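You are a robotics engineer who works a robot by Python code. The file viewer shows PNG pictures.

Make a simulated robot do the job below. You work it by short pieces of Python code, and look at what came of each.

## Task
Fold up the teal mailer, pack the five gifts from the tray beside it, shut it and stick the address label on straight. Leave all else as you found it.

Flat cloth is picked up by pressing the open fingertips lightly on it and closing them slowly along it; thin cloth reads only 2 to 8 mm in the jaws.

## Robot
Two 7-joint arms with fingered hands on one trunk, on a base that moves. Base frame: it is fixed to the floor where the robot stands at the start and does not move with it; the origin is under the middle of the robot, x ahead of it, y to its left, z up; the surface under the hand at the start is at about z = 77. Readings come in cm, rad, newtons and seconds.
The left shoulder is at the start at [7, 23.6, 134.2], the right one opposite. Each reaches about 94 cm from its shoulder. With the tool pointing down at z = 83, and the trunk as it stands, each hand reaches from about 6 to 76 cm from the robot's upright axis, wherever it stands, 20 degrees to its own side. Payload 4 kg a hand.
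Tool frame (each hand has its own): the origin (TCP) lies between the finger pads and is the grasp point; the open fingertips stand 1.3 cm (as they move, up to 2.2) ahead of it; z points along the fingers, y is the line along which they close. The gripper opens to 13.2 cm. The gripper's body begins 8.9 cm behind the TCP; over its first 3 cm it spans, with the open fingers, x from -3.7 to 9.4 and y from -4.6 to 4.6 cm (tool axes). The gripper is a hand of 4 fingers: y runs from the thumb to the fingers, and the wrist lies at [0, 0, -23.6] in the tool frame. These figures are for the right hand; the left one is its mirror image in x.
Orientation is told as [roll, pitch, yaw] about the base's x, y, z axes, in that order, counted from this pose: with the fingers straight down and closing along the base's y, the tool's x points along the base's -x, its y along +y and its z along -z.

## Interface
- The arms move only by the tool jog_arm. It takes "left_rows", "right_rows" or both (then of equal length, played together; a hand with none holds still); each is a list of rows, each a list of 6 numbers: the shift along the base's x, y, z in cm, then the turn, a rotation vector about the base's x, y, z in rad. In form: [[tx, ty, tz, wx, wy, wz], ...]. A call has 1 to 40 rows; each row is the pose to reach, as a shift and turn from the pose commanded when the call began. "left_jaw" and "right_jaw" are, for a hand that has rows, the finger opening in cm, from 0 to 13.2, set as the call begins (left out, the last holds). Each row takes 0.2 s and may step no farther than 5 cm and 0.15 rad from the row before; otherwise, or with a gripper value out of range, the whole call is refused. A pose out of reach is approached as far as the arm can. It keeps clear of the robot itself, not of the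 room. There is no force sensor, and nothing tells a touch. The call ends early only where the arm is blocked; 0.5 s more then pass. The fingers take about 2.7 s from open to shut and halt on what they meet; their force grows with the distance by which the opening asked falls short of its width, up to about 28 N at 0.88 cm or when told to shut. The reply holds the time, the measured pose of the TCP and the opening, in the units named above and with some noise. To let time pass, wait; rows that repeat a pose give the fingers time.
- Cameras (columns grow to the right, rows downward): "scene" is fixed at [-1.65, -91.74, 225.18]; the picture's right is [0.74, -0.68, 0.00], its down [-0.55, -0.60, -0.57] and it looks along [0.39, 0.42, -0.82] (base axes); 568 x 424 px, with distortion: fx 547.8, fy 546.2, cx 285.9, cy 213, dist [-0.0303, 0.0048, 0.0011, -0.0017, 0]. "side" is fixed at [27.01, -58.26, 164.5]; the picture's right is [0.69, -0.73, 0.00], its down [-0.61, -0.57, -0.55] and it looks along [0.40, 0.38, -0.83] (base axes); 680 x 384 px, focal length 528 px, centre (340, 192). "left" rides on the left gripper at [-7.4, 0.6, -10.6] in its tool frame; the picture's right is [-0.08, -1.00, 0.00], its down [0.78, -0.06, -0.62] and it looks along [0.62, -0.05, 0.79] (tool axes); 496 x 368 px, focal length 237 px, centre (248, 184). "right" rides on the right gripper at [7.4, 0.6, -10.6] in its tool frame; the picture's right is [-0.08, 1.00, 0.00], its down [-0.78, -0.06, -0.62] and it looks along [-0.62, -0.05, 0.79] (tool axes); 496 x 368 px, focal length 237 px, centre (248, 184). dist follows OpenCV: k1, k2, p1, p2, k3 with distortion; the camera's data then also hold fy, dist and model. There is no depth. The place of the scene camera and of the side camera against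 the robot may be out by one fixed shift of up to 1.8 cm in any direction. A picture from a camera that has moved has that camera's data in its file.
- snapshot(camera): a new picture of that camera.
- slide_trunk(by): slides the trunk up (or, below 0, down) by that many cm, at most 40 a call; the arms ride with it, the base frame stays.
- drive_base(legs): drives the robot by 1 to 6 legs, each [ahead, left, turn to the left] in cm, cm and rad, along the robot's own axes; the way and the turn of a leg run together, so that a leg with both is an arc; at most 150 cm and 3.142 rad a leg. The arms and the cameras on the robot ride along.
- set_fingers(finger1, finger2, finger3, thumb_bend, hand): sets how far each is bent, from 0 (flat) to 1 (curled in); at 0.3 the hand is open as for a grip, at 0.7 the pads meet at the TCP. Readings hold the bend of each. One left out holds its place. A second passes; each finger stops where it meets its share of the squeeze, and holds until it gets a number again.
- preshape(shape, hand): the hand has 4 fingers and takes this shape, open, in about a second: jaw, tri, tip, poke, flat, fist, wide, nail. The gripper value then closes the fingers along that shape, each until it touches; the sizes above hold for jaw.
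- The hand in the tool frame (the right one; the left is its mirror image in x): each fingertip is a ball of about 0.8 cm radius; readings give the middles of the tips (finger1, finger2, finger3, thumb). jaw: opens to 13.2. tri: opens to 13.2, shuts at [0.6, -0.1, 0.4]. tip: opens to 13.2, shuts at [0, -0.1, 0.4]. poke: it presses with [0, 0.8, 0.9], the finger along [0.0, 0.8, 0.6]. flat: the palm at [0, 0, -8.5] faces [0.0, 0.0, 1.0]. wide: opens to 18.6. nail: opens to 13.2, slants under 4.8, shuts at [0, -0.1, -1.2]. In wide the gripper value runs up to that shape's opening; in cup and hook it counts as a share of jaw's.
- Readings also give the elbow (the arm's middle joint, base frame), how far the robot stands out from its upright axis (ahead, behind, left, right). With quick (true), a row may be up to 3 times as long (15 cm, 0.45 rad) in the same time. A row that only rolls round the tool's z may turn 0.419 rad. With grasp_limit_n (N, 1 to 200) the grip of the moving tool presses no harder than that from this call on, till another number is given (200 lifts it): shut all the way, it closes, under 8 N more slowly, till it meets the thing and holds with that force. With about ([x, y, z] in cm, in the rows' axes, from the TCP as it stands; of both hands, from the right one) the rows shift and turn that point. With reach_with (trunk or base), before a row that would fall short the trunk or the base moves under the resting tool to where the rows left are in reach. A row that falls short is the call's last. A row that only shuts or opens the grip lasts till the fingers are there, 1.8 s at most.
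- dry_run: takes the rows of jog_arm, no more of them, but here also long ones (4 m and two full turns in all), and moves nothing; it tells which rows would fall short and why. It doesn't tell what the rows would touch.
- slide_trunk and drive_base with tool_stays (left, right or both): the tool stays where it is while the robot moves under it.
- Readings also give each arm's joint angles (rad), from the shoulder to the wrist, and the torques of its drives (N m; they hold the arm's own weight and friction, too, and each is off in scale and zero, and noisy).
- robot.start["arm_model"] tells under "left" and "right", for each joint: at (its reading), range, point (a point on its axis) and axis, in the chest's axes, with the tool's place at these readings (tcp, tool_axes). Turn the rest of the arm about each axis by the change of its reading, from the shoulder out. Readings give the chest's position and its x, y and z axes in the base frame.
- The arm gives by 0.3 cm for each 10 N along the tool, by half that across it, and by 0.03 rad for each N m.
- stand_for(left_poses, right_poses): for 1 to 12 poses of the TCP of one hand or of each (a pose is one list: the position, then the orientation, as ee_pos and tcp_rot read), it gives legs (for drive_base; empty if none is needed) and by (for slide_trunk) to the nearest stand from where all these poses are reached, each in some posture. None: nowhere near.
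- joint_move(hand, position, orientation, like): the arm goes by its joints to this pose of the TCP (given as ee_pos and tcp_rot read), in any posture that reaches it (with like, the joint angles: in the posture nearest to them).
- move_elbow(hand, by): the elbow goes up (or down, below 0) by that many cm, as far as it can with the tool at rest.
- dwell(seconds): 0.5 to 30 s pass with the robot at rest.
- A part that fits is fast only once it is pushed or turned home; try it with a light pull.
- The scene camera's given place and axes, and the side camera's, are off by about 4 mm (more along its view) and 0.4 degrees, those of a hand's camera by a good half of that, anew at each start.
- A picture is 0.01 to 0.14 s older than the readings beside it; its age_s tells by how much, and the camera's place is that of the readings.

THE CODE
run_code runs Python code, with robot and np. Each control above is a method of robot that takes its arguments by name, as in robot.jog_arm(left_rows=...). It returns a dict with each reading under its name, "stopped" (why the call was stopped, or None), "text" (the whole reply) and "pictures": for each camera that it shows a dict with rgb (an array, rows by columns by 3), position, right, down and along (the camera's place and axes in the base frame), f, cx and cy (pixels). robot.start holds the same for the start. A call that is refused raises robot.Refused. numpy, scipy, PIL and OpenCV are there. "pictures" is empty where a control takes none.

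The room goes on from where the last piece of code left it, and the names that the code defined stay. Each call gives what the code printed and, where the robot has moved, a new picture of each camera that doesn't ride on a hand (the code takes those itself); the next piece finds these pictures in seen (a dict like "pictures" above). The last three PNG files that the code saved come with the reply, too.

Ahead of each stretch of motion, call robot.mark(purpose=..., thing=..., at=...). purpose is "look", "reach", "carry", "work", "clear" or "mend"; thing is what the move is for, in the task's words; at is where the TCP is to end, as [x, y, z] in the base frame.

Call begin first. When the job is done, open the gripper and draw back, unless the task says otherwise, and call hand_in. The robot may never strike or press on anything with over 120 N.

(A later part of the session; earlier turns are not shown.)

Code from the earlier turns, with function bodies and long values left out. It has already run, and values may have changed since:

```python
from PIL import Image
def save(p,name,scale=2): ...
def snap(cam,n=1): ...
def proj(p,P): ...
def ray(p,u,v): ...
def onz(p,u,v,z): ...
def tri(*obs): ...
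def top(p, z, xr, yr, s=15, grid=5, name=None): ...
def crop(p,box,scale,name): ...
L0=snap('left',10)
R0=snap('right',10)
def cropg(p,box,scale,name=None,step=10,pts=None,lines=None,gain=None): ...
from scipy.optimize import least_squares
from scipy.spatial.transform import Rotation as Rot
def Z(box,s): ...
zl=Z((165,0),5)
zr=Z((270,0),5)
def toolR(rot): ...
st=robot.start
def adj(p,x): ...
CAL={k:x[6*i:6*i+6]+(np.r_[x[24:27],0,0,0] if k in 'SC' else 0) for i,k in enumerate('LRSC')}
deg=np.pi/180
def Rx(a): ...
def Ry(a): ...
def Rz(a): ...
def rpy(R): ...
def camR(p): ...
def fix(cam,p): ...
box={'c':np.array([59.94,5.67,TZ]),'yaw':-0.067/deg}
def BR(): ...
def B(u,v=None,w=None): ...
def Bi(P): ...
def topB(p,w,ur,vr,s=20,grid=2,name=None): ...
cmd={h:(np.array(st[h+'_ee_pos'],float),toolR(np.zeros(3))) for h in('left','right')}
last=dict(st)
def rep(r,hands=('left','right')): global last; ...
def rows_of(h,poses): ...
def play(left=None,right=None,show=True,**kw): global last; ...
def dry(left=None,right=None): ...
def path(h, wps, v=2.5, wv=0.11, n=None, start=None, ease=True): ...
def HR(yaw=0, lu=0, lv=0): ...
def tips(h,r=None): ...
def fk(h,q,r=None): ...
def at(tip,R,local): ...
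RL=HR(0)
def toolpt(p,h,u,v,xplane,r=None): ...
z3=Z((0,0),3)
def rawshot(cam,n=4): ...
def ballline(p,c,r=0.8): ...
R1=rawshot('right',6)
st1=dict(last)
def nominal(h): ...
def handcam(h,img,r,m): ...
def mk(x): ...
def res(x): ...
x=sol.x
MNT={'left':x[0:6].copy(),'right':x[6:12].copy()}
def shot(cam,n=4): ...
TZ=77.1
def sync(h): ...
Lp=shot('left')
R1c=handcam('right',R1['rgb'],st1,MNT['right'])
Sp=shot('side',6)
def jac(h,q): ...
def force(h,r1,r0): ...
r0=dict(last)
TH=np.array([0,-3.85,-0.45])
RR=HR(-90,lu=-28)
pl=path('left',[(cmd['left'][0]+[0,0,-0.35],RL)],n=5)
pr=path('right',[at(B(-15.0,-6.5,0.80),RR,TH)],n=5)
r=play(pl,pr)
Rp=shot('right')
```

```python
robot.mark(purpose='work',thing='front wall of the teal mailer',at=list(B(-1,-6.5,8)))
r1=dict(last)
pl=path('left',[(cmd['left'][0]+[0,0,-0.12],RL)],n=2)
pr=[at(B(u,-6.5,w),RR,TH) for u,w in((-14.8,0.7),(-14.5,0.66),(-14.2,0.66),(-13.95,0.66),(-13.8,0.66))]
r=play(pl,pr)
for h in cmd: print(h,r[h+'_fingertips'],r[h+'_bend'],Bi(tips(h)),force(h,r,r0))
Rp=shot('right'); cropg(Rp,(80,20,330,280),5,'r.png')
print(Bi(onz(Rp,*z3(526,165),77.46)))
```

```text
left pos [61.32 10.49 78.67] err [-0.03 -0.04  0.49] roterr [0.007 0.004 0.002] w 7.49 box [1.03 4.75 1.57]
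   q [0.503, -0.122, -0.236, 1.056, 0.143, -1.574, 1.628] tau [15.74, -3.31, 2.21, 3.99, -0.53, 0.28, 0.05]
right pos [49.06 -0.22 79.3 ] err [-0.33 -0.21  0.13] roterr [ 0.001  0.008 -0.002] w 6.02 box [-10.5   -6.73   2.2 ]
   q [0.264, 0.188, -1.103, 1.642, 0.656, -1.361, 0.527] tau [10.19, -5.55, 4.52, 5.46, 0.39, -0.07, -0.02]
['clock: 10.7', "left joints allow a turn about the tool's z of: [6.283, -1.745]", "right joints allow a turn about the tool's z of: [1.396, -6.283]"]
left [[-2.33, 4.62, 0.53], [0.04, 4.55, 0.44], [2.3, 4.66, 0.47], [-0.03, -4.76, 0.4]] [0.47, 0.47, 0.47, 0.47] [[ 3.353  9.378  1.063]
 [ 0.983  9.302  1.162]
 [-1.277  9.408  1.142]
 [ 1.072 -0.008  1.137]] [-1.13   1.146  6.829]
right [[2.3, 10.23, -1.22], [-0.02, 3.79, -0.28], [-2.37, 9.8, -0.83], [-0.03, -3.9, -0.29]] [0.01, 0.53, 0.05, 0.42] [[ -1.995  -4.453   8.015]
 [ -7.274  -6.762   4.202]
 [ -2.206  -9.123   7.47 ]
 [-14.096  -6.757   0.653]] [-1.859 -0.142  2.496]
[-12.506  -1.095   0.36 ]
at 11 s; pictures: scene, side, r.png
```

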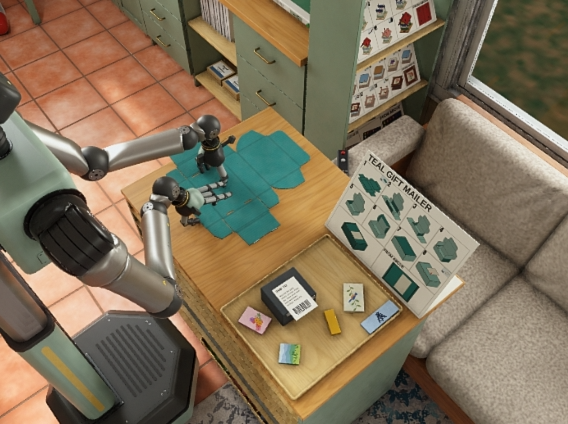

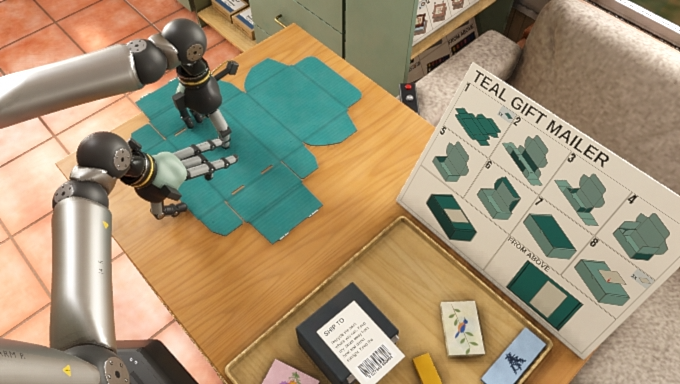

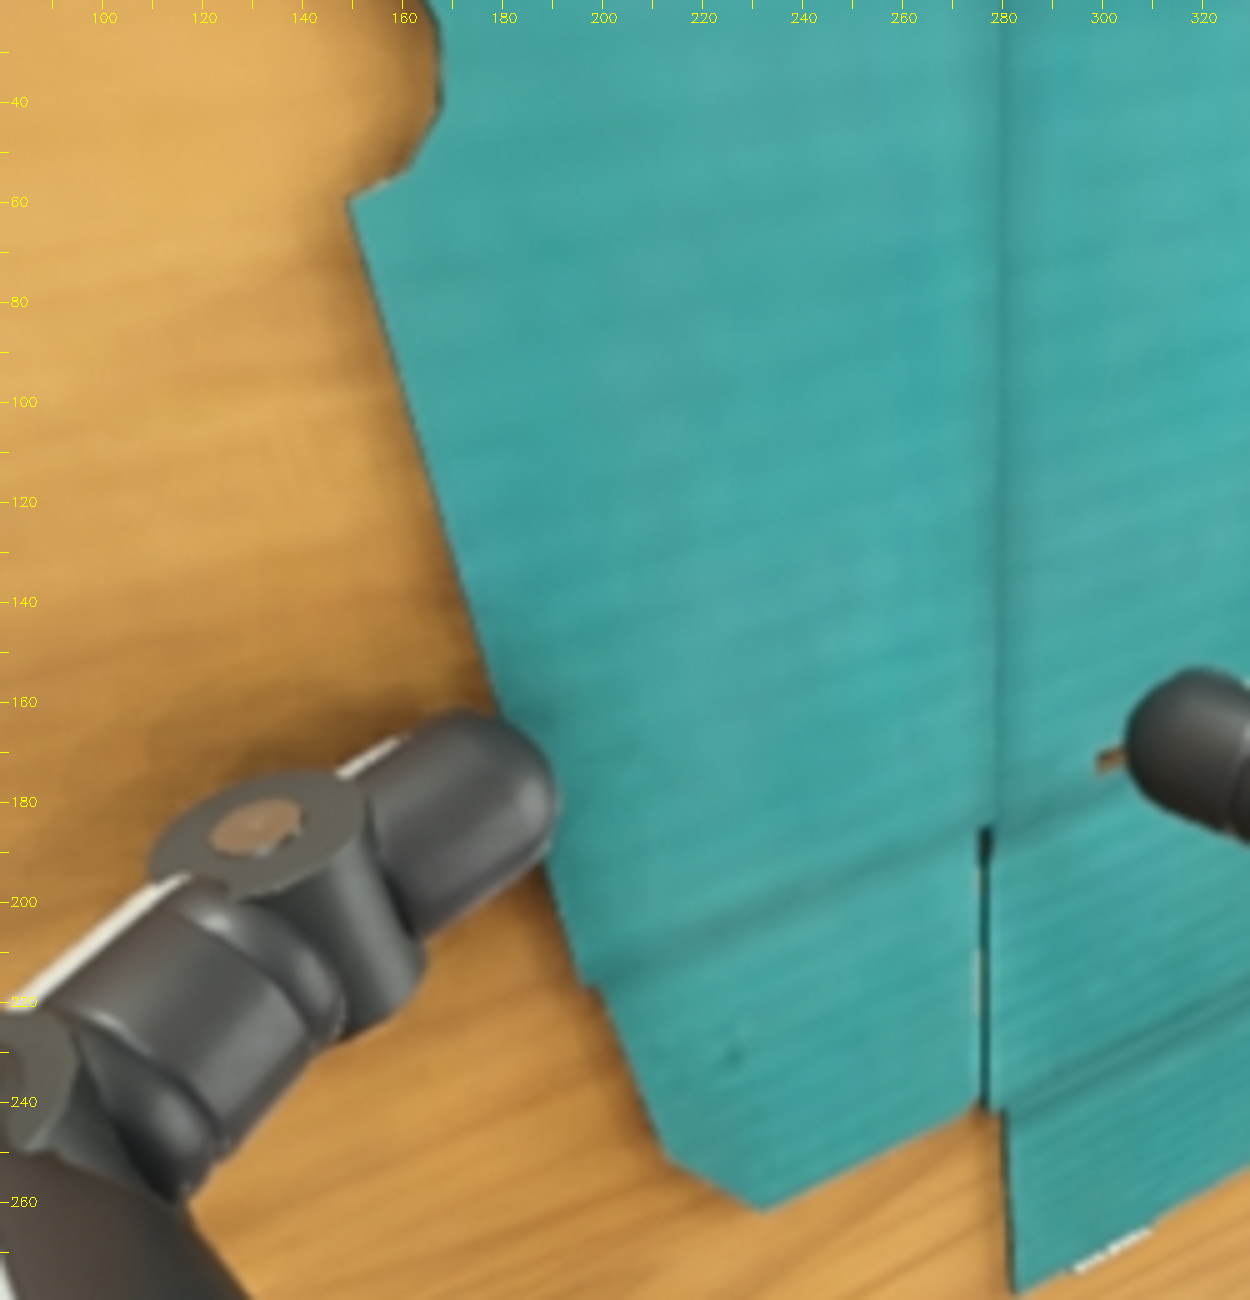

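```python
def fw(th,rho,pre,v=-6.5):
    E=np.array([-6.95-6.6*np.cos(th*deg),0.2+6.6*np.sin(th*deg)])
    a=(47.5-rho)*deg; off=0.79*np.array([-np.cos(a),np.sin(a)])
    c=E+off+pre*np.array([np.cos(th*deg),-np.sin(th*deg)])
    return at(B(c[0],v,c[1]),HR(-90,lu=-28-rho),TH)
pr=[fw(-0.5,0,0.42)]+[fw(th,rho,0.42) for th,rho in((1.5,3),(4,6),(8,9),(13,12),(19,14),(25,15),(31,15),(35,15))]
r=play(None,pr)
for h in cmd: print(h,r[h+'_fingertips'],r[h+'_bend'],Bi(tips(h)),force(h,r,r0))
Rp=shot('right'); cropg(Rp,(0,0,496,368),3,'r.png')
```

```text
right pos [49.92 -0.17 83.66] err [-0.1  -0.12  0.09] roterr [-0.003  0.006  0.002] w 6.02 box [-9.65 -6.63  6.56]
   q [0.562, 0.274, -1.632, 1.695, 1.136, -1.353, 0.559] tau [12.1, -4.41, 6.74, 4.97, 0.66, 0.22, 0.04]
['clock: 12.9', "right joints allow a turn about the tool's z of: [2.793, -6.283]"]
left [[-2.33, 4.62, 0.53], [0.01, 4.46, 0.57], [2.25, 4.48, 0.45], [0.06, -4.85, 0.33]] [0.47, 0.48, 0.47, 0.47] [[ 3.359  9.402  1.079]
 [ 1.02   9.235  1.035]
 [-1.221  9.247  1.153]
 [ 0.997 -0.077  1.181]] [-0.691  2.093  5.979]
right [[2.3, 10.23, -1.22], [-0.02, 3.79, -0.28], [-2.28, 10.2, -1.16], [0.01, -3.96, -0.36]] [0.01, 0.53, 0.01, 0.42] [[ -2.961  -4.293  14.386]
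 [ -7.054  -6.636   9.335]
 [ -2.934  -8.873  14.335]
 [-12.805  -6.632   4.14 ]] [-5.047  1.545  0.806]
at 13 s; pictures: scene, side, r.png
```

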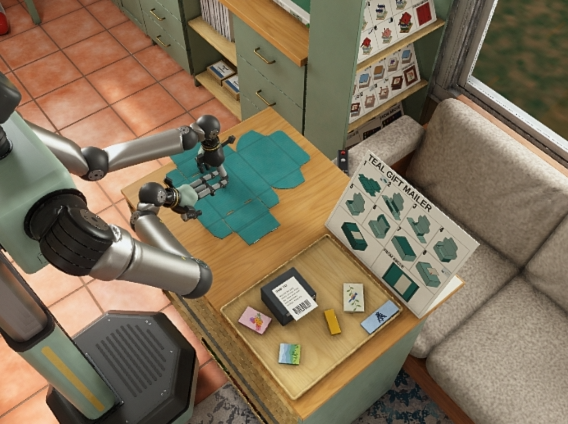

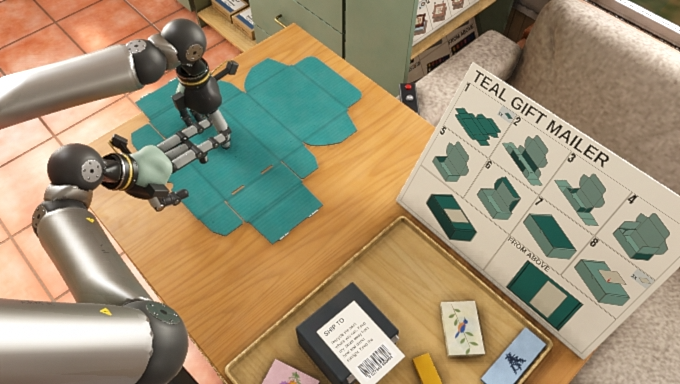

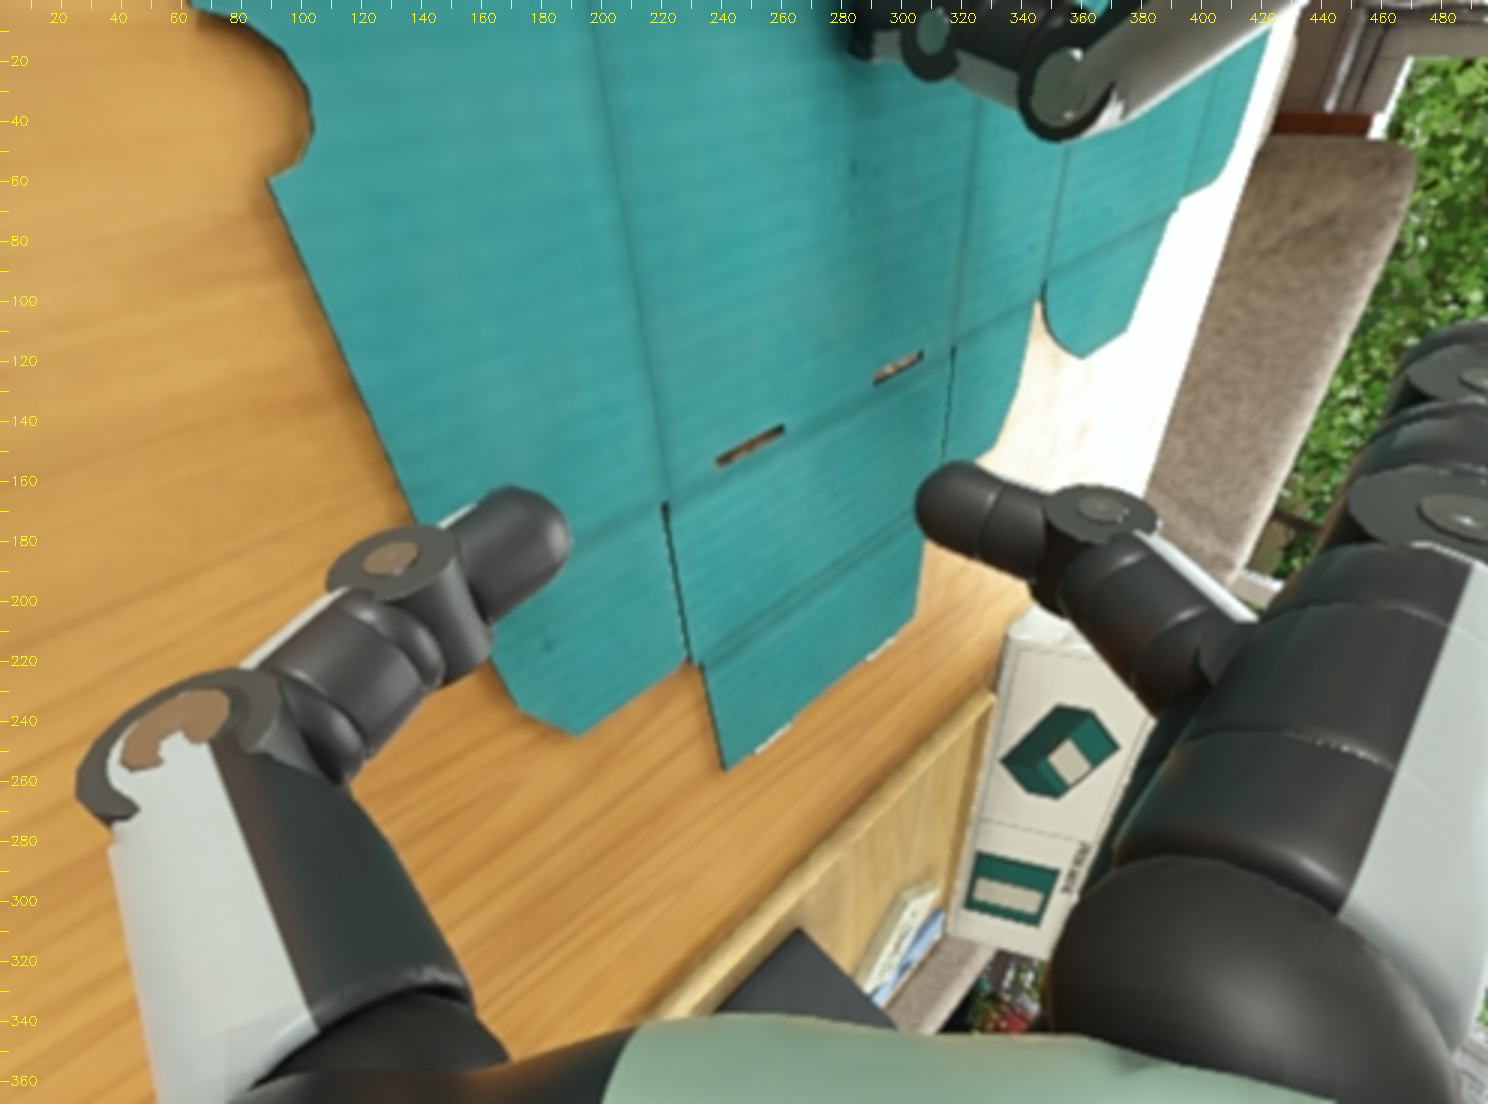

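```python
for w in(0.15,0.36,0.6):
    print(w,[Bi(onz(Rp,*z3(*q),TZ+w)) for q in((269,180),(415,524),(580,735),(718,466),(783,428))])
Lp=shot('left'); cropg(Lp,(0,0,496,368),3,'l.png')
```

```text
0.15 [array([-13.519,  -1.123,   0.15 ]), array([-13.599,  -7.862,   0.15 ]), array([-11.678, -16.989,   0.15 ]), array([ -5.151, -10.331,   0.15 ]), array([ -2.399, -10.214,   0.15 ])]
0.36 [array([-13.56 ,  -1.097,   0.36 ]), array([-13.639,  -7.738,   0.36 ]), array([-11.746, -16.733,   0.36 ]), array([ -5.313, -10.172,   0.36 ]), array([ -2.602, -10.056,   0.36 ])]
0.6 [array([-13.608,  -1.068,   0.6  ]), array([-13.685,  -7.597,   0.6  ]), array([-11.824, -16.44 ,   0.6  ]), array([-5.499, -9.99 ,  0.6  ]), array([-2.833, -9.876,  0.6  ])]
at 13 s; pictures: l.png
```

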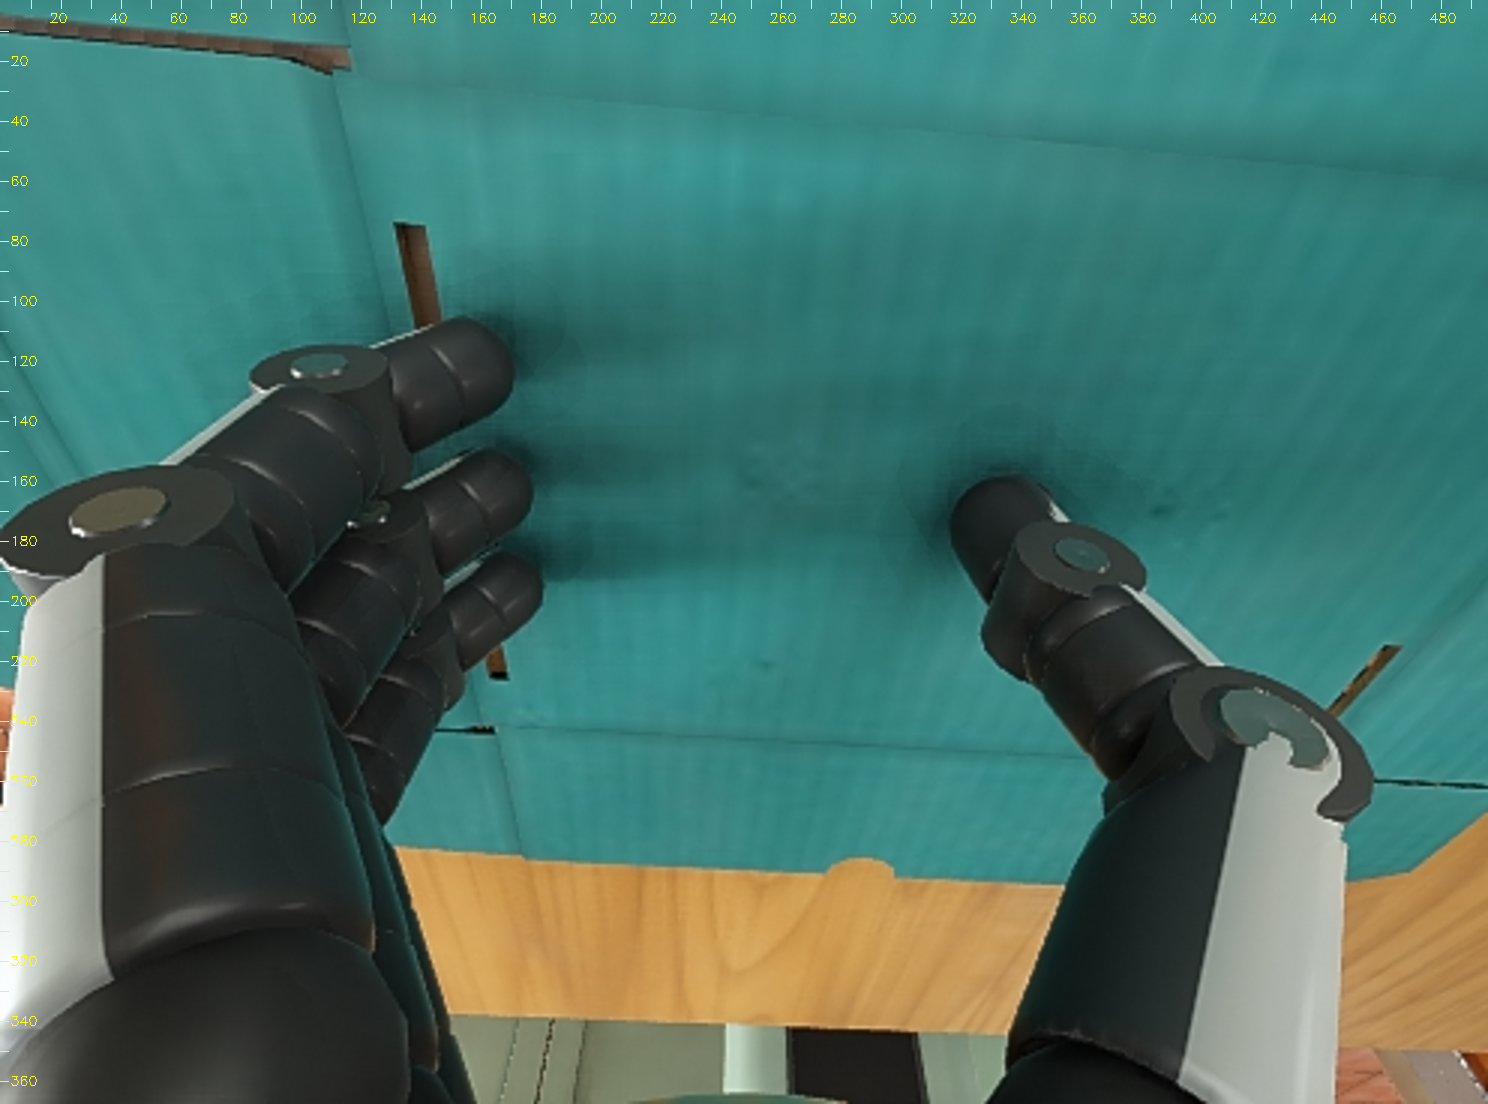

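```python
robot.mark(purpose='carry',thing='teal mailer, slid to the table edge',at=list(B(-14.5,12.9,1.5)))
L_start=cmd['left'][0].copy(); box0=dict(box); box0['c']=box['c'].copy()
D=BR()@np.array([-15.6,8.0,0])
pl=path('left',[(L_start+D*0.2,RL)],n=5)
pr=path('right',[at(B(-17.0,-5.0,5.0),HR(-90,lu=-33),TH)],n=5)
Lb=Lp; r=play(pl,pr)
for h in cmd: print(h,Bi(tips(h)),force(h,r,r0))
Lp=shot('left'); cropg(Lp,(0,0,496,368),3,'l.png')
```

```text
left pos [58.23 12.24 78.6 ] err [-0.11 -0.09  0.42] roterr [ 0.002 -0.    -0.001] w 7.48 box [-2.16  6.29  1.5 ]
   q [0.386, -0.084, -0.236, 1.239, 0.147, -1.63, 1.606] tau [14.83, -0.59, 2.11, 4.23, 0.07, -0.27, 0.22]
right pos [46.09  1.58 84.  ] err [-0.07 -0.13  0.18] roterr [0.005 0.002 0.001] w 6.02 box [-13.59  -5.13   6.9 ]
   q [0.534, 0.244, -1.573, 1.763, 1.107, -1.524, 0.524] tau [11.35, -4.81, 6.79, 4.96, 0.44, 0.17, -0.05]
['clock: 14.5', "left joints allow a turn about the tool's z of: [6.283, -2.269]", "right joints allow a turn about the tool's z of: [2.793, -5.76]"]
left [[ 0.171 10.914  0.979]
 [-2.159 10.926  1.019]
 [-4.409 10.778  1.059]
 [-2.228  1.646  1.041]] [ 0.97  -2.891  5.845]
right [[ -5.659  -2.858  13.491]
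 [-10.555  -5.16    9.193]
 [ -5.648  -7.437  13.401]
 [-17.106  -5.115   5.052]] [-4.132  1.132  1.267]
at 15 s; pictures: scene, side, l.png
```

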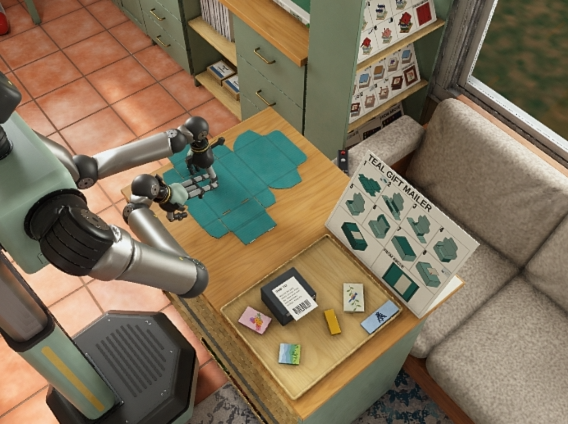

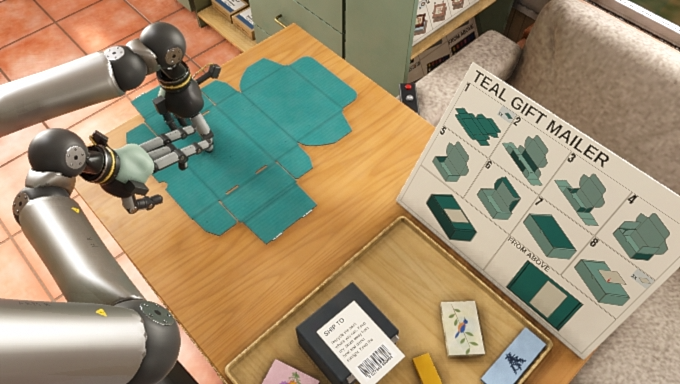

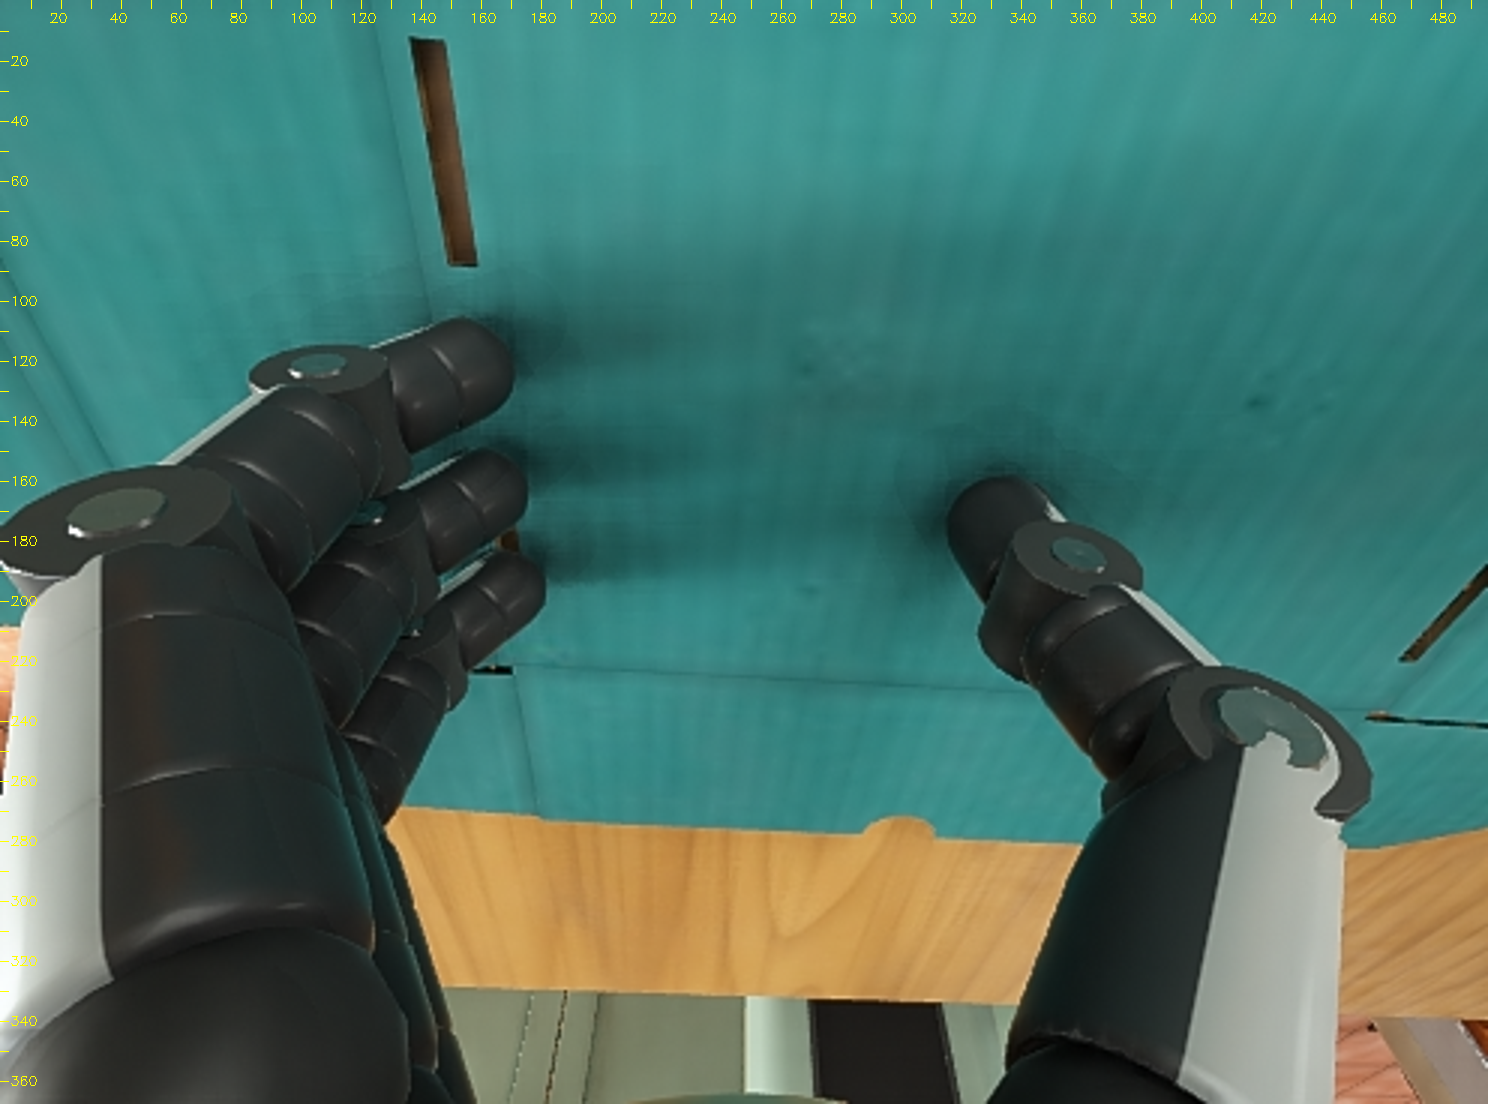

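```python
R0c=handcam('right',R0['rgb'],st,MNT['right']); L0c=handcam('left',L0['rgb'],st,MNT['left'])
print('13.2: f1 DIP',toolpt(R0c,'right',*zr(760,582),3.1,st),'PIP',toolpt(R0c,'right',*zr(885,808),3.2,st),'tip',st['right_fingertips'][0])
print('13.2: thumb DIP',toolpt(L0c,'left',*zl(1193,936),-0.9,st),'PIP',toolpt(L0c,'left',*zl(1235,1175),-1.05,st))
print('7.5: f1 DIP',toolpt(Lp,'left',*z3(317,364),-3.1),'PIP',toolpt(Lp,'left',*z3(116,510),-3.2),'thumb DIP',toolpt(Lp,'left',*z3(1077,554),-0.9),last['left_fingertips'])
print([Bi(onz(Lp,*z3(*q),TZ+0.22)) for q in((428,38),(463,266),(1409,660),(862,833),(936,838))])
```

```text
13.2: f1 DIP [ 3.1    7.126 -1.493] PIP [ 3.2    5.931 -4.796] tip [2.31, 7.39, 0.48]
13.2: thumb DIP [-0.9   -7.162 -1.559] PIP [-1.05  -5.793 -4.566]
7.5: f1 DIP [-3.1    5.683 -1.434] PIP [-3.2    5.843 -4.841] thumb DIP [-0.9   -5.045 -1.57 ] [[-2.33, 4.62, 0.53], [0.0, 4.63, 0.49], [2.25, 4.48, 0.45], [0.06, -4.65, 0.45]]
[array([ 4.294, 10.854,  0.22 ]), array([ 1.431, 10.887,  0.22 ]), array([-5.865, -9.372,  0.22 ]), array([-14.135,   1.889,   0.22 ]), array([-14.241,  -0.354,   0.22 ])]
at 15 s; pictures: none, as the robot has not moved
```

```python
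box['c']=B(-0.72,0.72,0)
robot.mark(purpose='mend',thing='teal mailer, new hold on the floor panel',at=list(B(2.5,2.0,1.1)))
c0=Bi(cmd['left'][0]); print(c0)
pl=path('left',[(B(c0[0]+0.3,c0[1]-0.3,2.1),RL),(B(2.2,2.3,2.1),RL),(B(2.5,2.0,1.05),RL)],n=9)
r=play(pl,None,left_jaw=13.2); print(Bi(tips('left')),force('left',r,r0))
La=shot('left')
robot.mark(purpose='carry',thing='teal mailer, slid to the table edge',at=list(B(-12.4,9.3,1.1)))
L_start=cmd['left'][0].copy(); D=BR()@np.array([-14.9,7.3,0])
pl=path('left',[(L_start+D*0.2,RL)],n=5)
pr=path('right',[at(B(-19.5,-6.0,5.0),HR(-90,lu=-26),TH)],n=5)
r=play(pl,pr)
for h in cmd: print(h,Bi(tips(h)),force(h,r,r0))
Lp=shot('left'); Image.fromarray(np.vstack([cropg(La,(0,0,496,368),2),cropg(Lp,(0,0,496,368),2)])).save('l.png')
```

```text
[-1.343  5.673  1.08 ]
left pos [61.74  8.38 78.6 ] err [-0.19 -0.04  0.45] roterr [ 0.     0.003 -0.001] w 13.14 box [2.31 1.95 1.5 ]
   q [0.536, -0.155, -0.248, 0.99, 0.164, -1.545, 1.634] tau [18.29, -3.84, 1.45, 4.97, -0.31, 0.11, 0.16]
['clock: 16.8', "left joints allow a turn about the tool's z of: [6.283, -1.222]"]
[[ 4.646  9.479  1.023]
 [ 2.346  9.331  0.97 ]
 [ 0.016  9.363  1.007]
 [ 2.271 -5.519  1.04 ]] [-0.446  1.015  2.035]
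left pos [58.97 10.02 78.42] err [-0.08 -0.05  0.27] roterr [ 0.003 -0.001  0.001] w 13.15 box [-0.56  3.41  1.32]
   q [0.426, -0.113, -0.267, 1.168, 0.178, -1.604, 1.618] tau [15.5, -2.98, 2.25, 4.02, -0.29, -0.27, 0.1]
right pos [42.91  1.66 83.5 ] err [-0.2   0.04  0.12] roterr [0.001 0.002 0.003] w 6.02 box [-16.04  -5.98   6.4 ]
   q [0.469, 0.246, -1.501, 1.808, 1.08, -1.606, 0.48] tau [11.25, -5.73, 6.26, 5.16, 0.43, 0.11, -0.06]
['clock: 18.3', "left joints allow a turn about the tool's z of: [6.283, -1.745]", "right joints allow a turn about the tool's z of: [2.793, -5.236]"]
left [[ 1.742 10.871  0.815]
 [-0.538 10.789  0.812]
 [-2.868 10.817  0.84 ]
 [-0.603 -4.342  1.007]] [1.091 0.105 5.093]
right [[ -7.38   -3.659  11.968]
 [-12.757  -5.991   8.307]
 [ -7.368  -8.239  11.896]
 [-19.763  -5.977   4.994]] [-2.967  0.55   0.801]
at 18 s; pictures: scene, side, l.png
```

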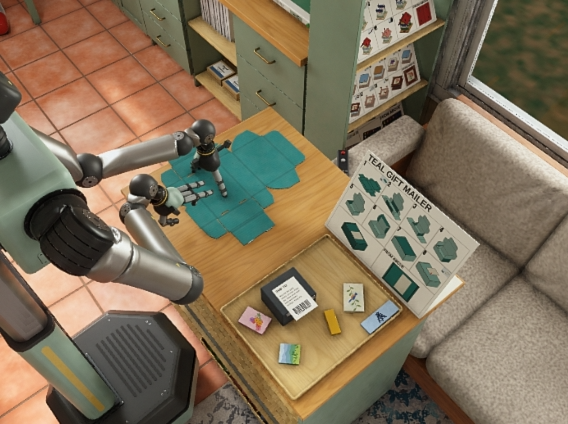

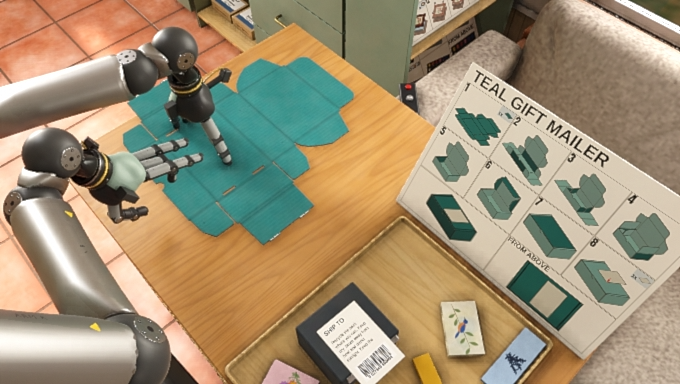

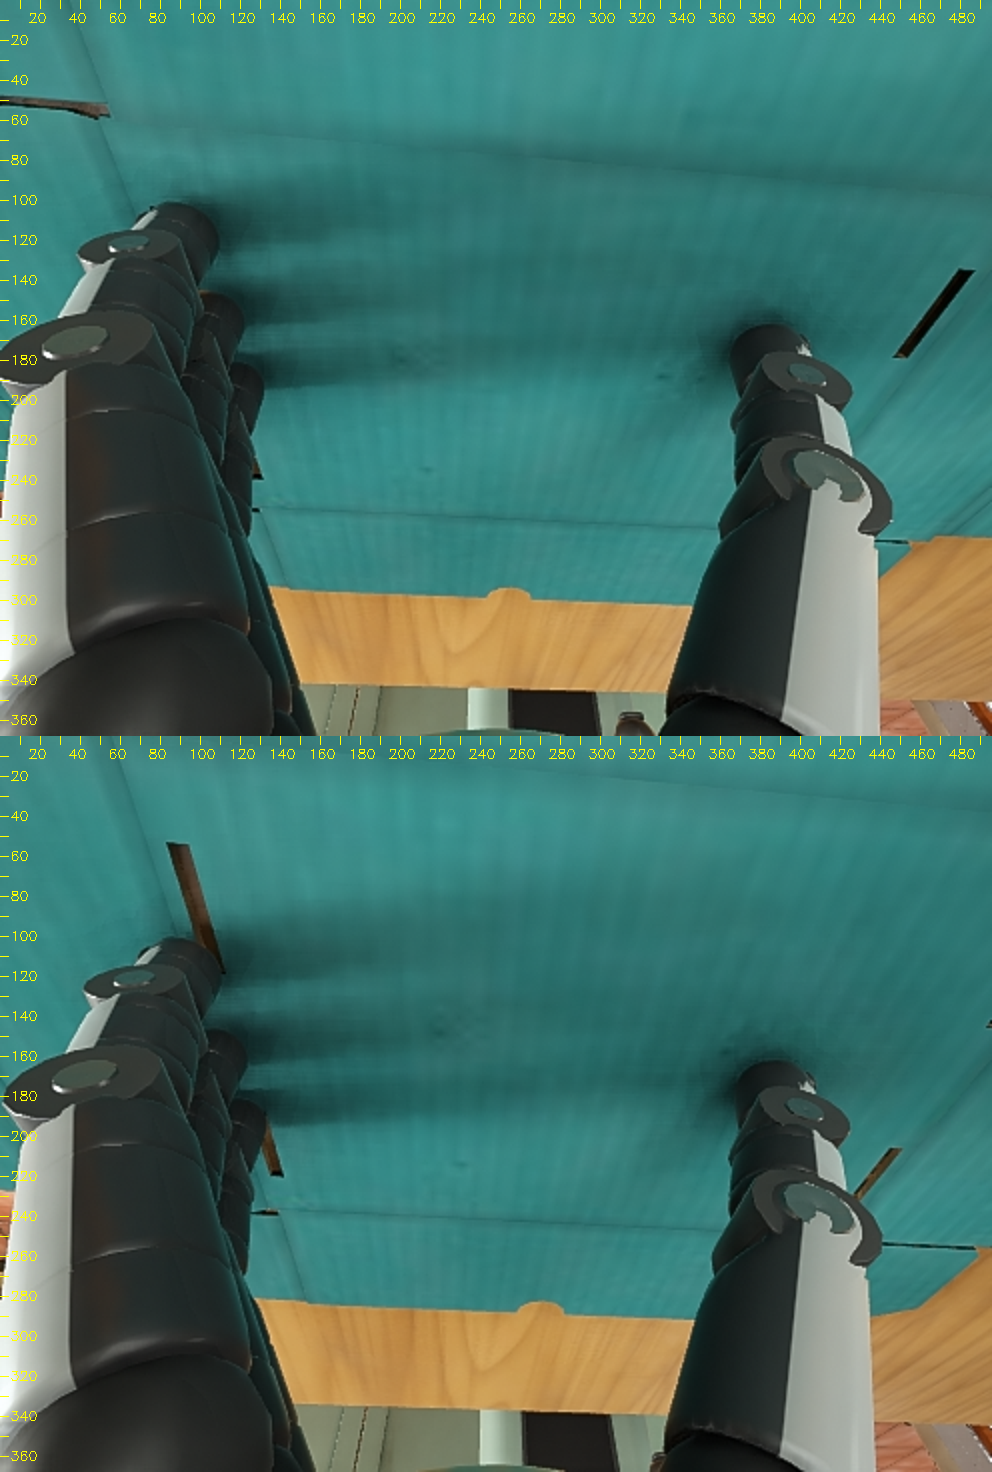

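```python
def rotline(P,p0,ax,a): return (P-p0)@Rot.from_rotvec(np.array(ax,float)*a*deg).as_matrix()+p0 if False else (P-p0)@Rot.from_rotvec(np.array(ax,float)*a*deg).as_matrix().T+p0
HW=0.12
PAN={'floor':(None,None,None,[(-6.92,-10.8),(-6.92,10.8),(6.92,10.8),(6.92,-10.8)]),
'F':('floor',(-6.92,0),(0,1,0),[(-6.92,-10.5),(-13.5,-10.5),(-13.5,-1.1),(-12.5,-0.4),(-12.5,0.4),(-13.5,1.1),(-13.5,10.5),(-6.92,10.5)]),
'Bk':('floor',(6.92,0),(0,-1,0),[(6.92,-10.5),(13.45,-10.5),(13.45,10.5),(6.92,10.5)]),
'lid':('Bk',(13.45,0),(0,-1,0),[(13.45,-9.65),(26.85,-9.65),(26.85,9.65),(13.45,9.65)]),
'tuck':('lid',(26.85,0),(0,-1,0),[(26.85,-9.15),(31,-9.1),(32.2,-8.5),(32.65,-7.3),(32.65,7.3),(32.2,8.5),(31,9.1),(26.85,9.15)])}
for nm,s in(('L',1),('R',-1)):
    m=lambda pts:[(a,b*s) for a,b in pts]
    ear=[(7.25,10.5),(7.25,16.5),(7.7,16.95),(11.65,16.95),(13.05,14.5),(13.3,10.5)]
    PAN['eF'+nm]=('F',(0,10.5*s),(s,0,0),m([(-a,b) for a,b in ear])); PAN['eB'+nm]=('Bk',(0,10.5*s),(s,0,0),m(ear))
    PAN['d'+nm]=('lid',(0,9.65*s),(s,0,0),m([(13.6,9.65),(14.2,11.2),(15.5,12.7),(17.2,14),(19.3,15.2),(24.1,15.2),(26.1,9.65)]))
    PAN['o'+nm]=('floor',(0,10.8*s),(s,0,0),m([(-7.03,10.8),(-7.03,17.35),(7.03,17.35),(7.03,10.8)]))
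    PAN['s'+nm]=('o'+nm,(0,17.35*s),(s,0,0),m([(-6.65,17.35),(-6.65,18),(6.65,18),(6.65,17.35)]))
    PAN['i'+nm]=('s'+nm,(0,18*s),(s,0,0),m([(-6.65,18),(-6.3,24.25),(-5,24.25),(-4.8,24.53),(-2.6,24.53),(-2.4,24.25),(2.4,24.25),(2.6,24.53),(4.8,24.53),(5,24.25),(6.3,24.25),(6.65,18)]))
    for k,sg in(('a',1),('b',-1)): PAN['slot'+nm+k]=('floor',(0,0),(1,0,0),m([(2.25*sg,9.92),(5.1*sg,9.92),(5.1*sg,10.42),(2.25*sg,10.42)]))
ang={}
def PB(name,pts,A=None,off=0):
    A=ang if A is None else A
    P=np.array([[a,b,HW+off] for a,b in np.atleast_2d(pts)],float)
    while PAN[name][0]:
        par,h,ax,_=PAN[name]; P=rotline(P,np.array([h[0],h[1],HW]),ax,A.get(name,0)); name=par
    return P
def outl(A=None): return [B(PB(n,PAN[n][3]+PAN[n][3][:1],A,0.08)) for n in PAN]
def fit(ob,free,pose=True,prior=None,show=True,apply=True):
    # ob: (cam,(u,v) pixel,panel,(a,b) flat point) ; or with two flat points for a line
    c0=box['c'].copy(); y0=box['yaw']; n0=3 if pose else 0
    def setx(x):
        A=dict(ang); A.update(dict(zip(free,x[n0:])))
        c=c0+[x[0],x[1],0] if pose else c0; y=y0+x[2] if pose else y0
        return A,c,y
    def rs(x):
        A,c,y=setx(x); r=[]
        for cam,uv,pn,ab in ob:
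            q=proj(cam,c+PB(pn,ab,A,0.08)@Rz(y).T)
            if len(q)==1: r+=list(q[0]-uv)
            else: d=q[1]-q[0]; d/=np.linalg.norm(d); e=np.array(uv)-q[0]; r+=[d[0]*e[1]-d[1]*e[0],0]
        r+=list((x[n0:]-x0[n0:])*0.005)+list(x[:n0]*0.02)
        return np.array(r)
    x0=np.r_[np.zeros(n0),[ang.get(k,0) for k in free]]
    s=least_squares(rs,x0); A,c,y=setx(s.x)
    if apply: ang.update(A); box['c']=c; box['yaw']=y
    if show: print('c',c,'yaw',round(y,2),{k:round(A[k],1) for k in free},'res',np.round(s.fun[:2*len(ob)],1))
z2=Z((0,0),2)
fit([(Lp,z2(178,843-736),'floor',(5.1,10.17)),(Lp,z2(277,1175-736),'floor',(-5.1,10.17)),(Lp,z2(893,1149-736),'floor',(-2.25,-10.17)),(Lp,z2(517,1313-736),'F',(-13.5,1.1)),(Lp,z2(565,1315-736),'F',(-13.5,-1.1))],[])
Sp=shot('side'); cropg(Sp,(100,45,380,255),5,'a.png',lines=outl()); cropg(Lp,(0,0,496,368),3,'l.png',lines=outl())
print(Bi(box0['c']+np.array([[-27,21.1,0],[37,20.9,0]])@Rz(box0['yaw']).T), last['chest position'])
```

```text
c [58.538  6.94  77.1  ] yaw -3.78 {} res [-0.6 -0.2  0.3  1.1  1.7  1.1 -0.6  0.2 -0.9  0.1]
[[-25.509  20.048   0.   ]
 [ 38.491  19.914   0.   ]] [0.32, 0.04, 134.28]
at 18 s; pictures: a.png, l.png
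```

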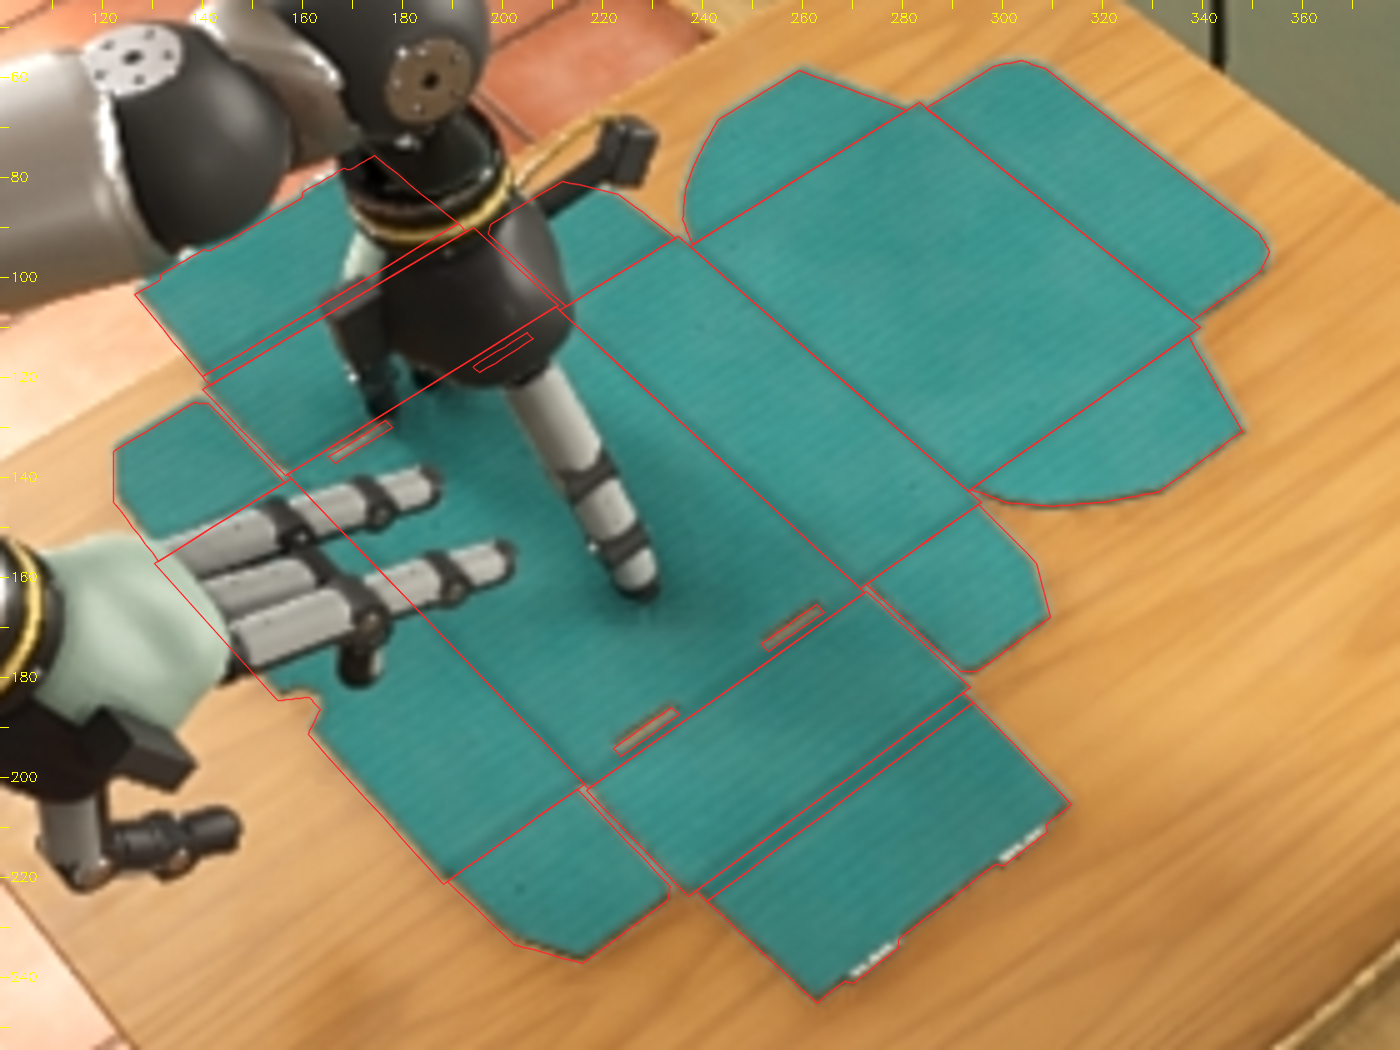

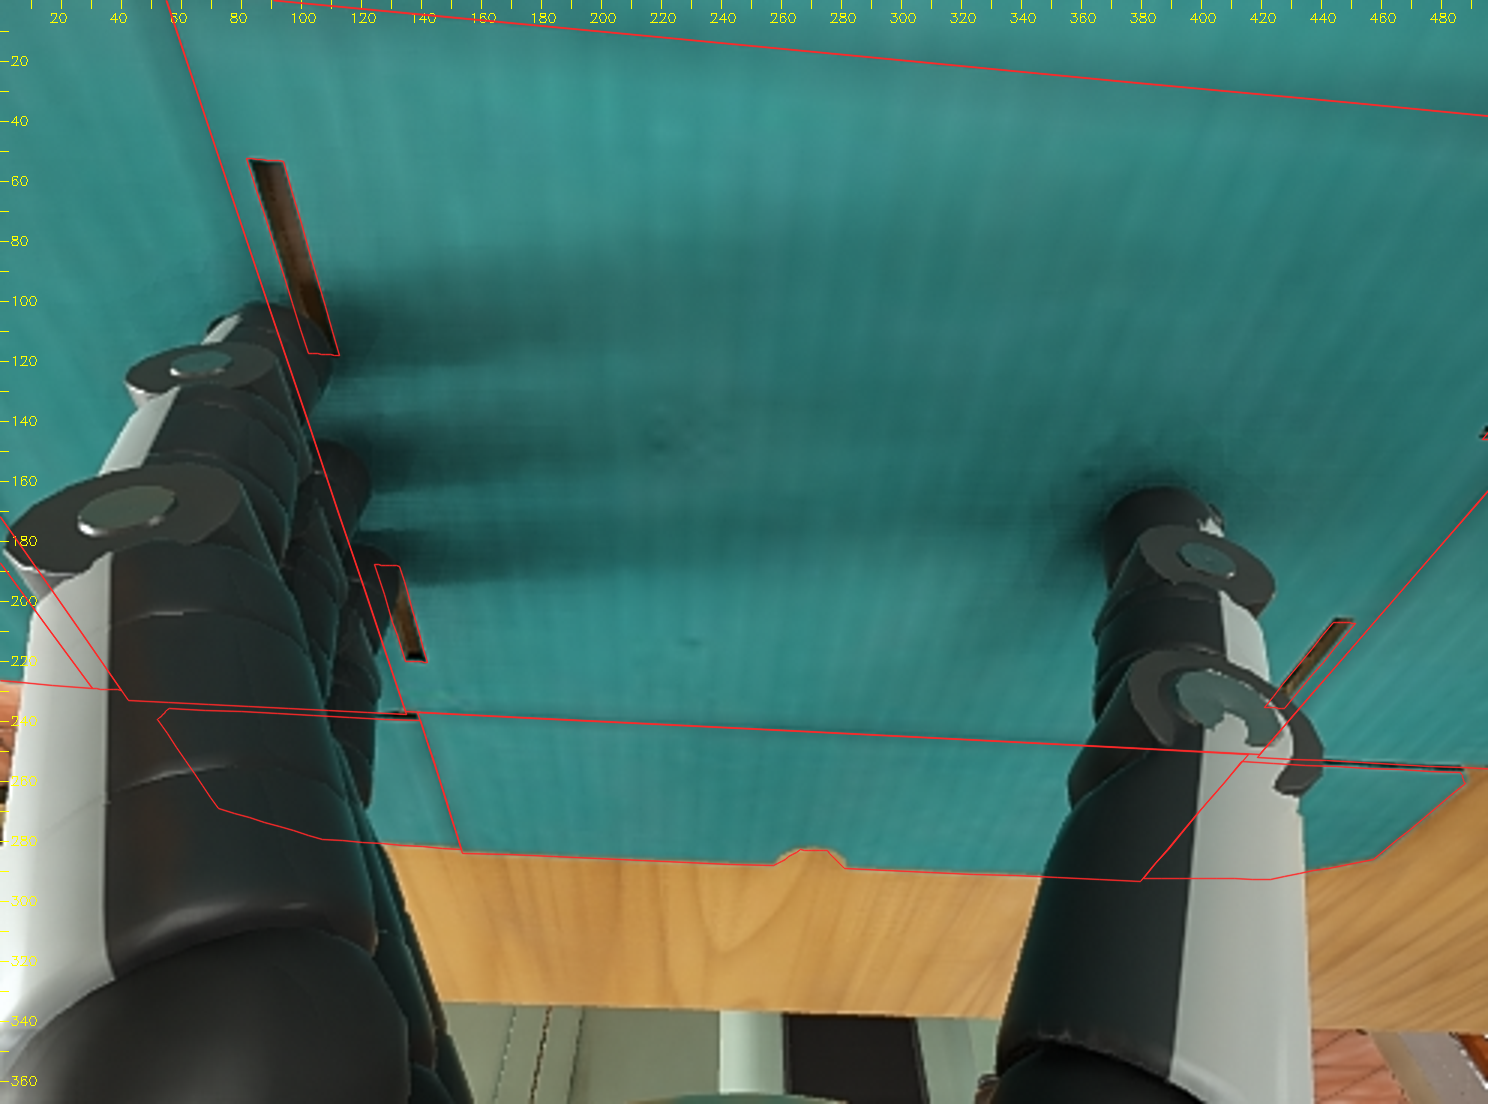

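```python
R62=HR(0,lv=62)
def planA():
    c0=Bi(cmd['left'][0])
    pl=path('left',[(B(c0[0]-0.2,c0[1]+1.5,4.5),HR(0,lv=4)),(B(-1.7,16,8),HR(0,lv=36)),(B(-2,24.6,6.2),HR(0,lv=58)),(B(-2,25.5,3.4),R62),(B(-2,24.5,1.7),R62),(B(-2,22.0,1.6),R62)],v=2.6)
    pr=path('right',[(B(-14.5,-2,7.0),HR(-50,lu=-10)),(B(-13.7,1.5,4.0),HR(0))],n=len(pl))
    return pl,pr
pl,pr=planA(); print(len(pl)); d=dry(pl,pr); print({k:v for k,v in d.items() if k not in('text','pictures')})
```

```text
16
left hand would fall short: row 12, 13, 14, 15, 16 (row 12: the arm is stretched; short by 0.4 cm and 0.017 rad; the last pose is in reach with the trunk moved by -15.0 cm; with reach_with the robot looks for a place from which the rows are in reach)
right hand would fall short: row 12, 13, 14, 15, 16 (row 12: the arm would meet the robot's body; short by 0.3 cm and 0.07 rad; the last pose is in reach with the trunk moved by -30.0 cm; with reach_with the robot looks for a place from which the rows are in reach)
left fingertips at the last pose, as now bent (base frame): [[60.3, 31.8, 71.9], [58.0, 32.0, 72.1], [55.7, 32.2, 72.1], [57.6, 25.1, 85.5]]
right fingertips at the last pose, as now bent (base frame): [[43.2, 19.6, 82.4], [45.1, 13.0, 81.5], [47.8, 19.3, 82.4], [44.6, 5.3, 81.6]]
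{'stopped': None, 'left hand would fall short': 'row 12, 13, 14, 15, 16 (row 12: the arm is stretched; short by 0.4 cm and 0.017 rad; the last pose is in reach with the trunk moved by -15.0 cm; with reach_with the robot looks for a place from which the rows are in reach)', 'right hand would fall short': "row 12, 13, 14, 15, 16 (row 12: the arm would meet the robot's body; short by 0.3 cm and 0.07 rad; the last pose is in reach with the trunk moved by -30.0 cm; with reach_with the robot looks for a place from which the rows are in reach)", 'left fingertips at the last pose, as now bent (base frame)': [[60.3, 31.8, 71.9], [58.0, 32.0, 72.1], [55.7, 32.2, 72.1], [57.6, 25.1, 85.5]], 'right fingertips at the last pose, as now bent (base frame)': [[43.2, 19.6, 82.4], [45.1, 13.0, 81.5], [47.8, 19.3, 82.4], [44.6, 5.3, 81.6]]}
at 18 s; pictures: scene, side
```

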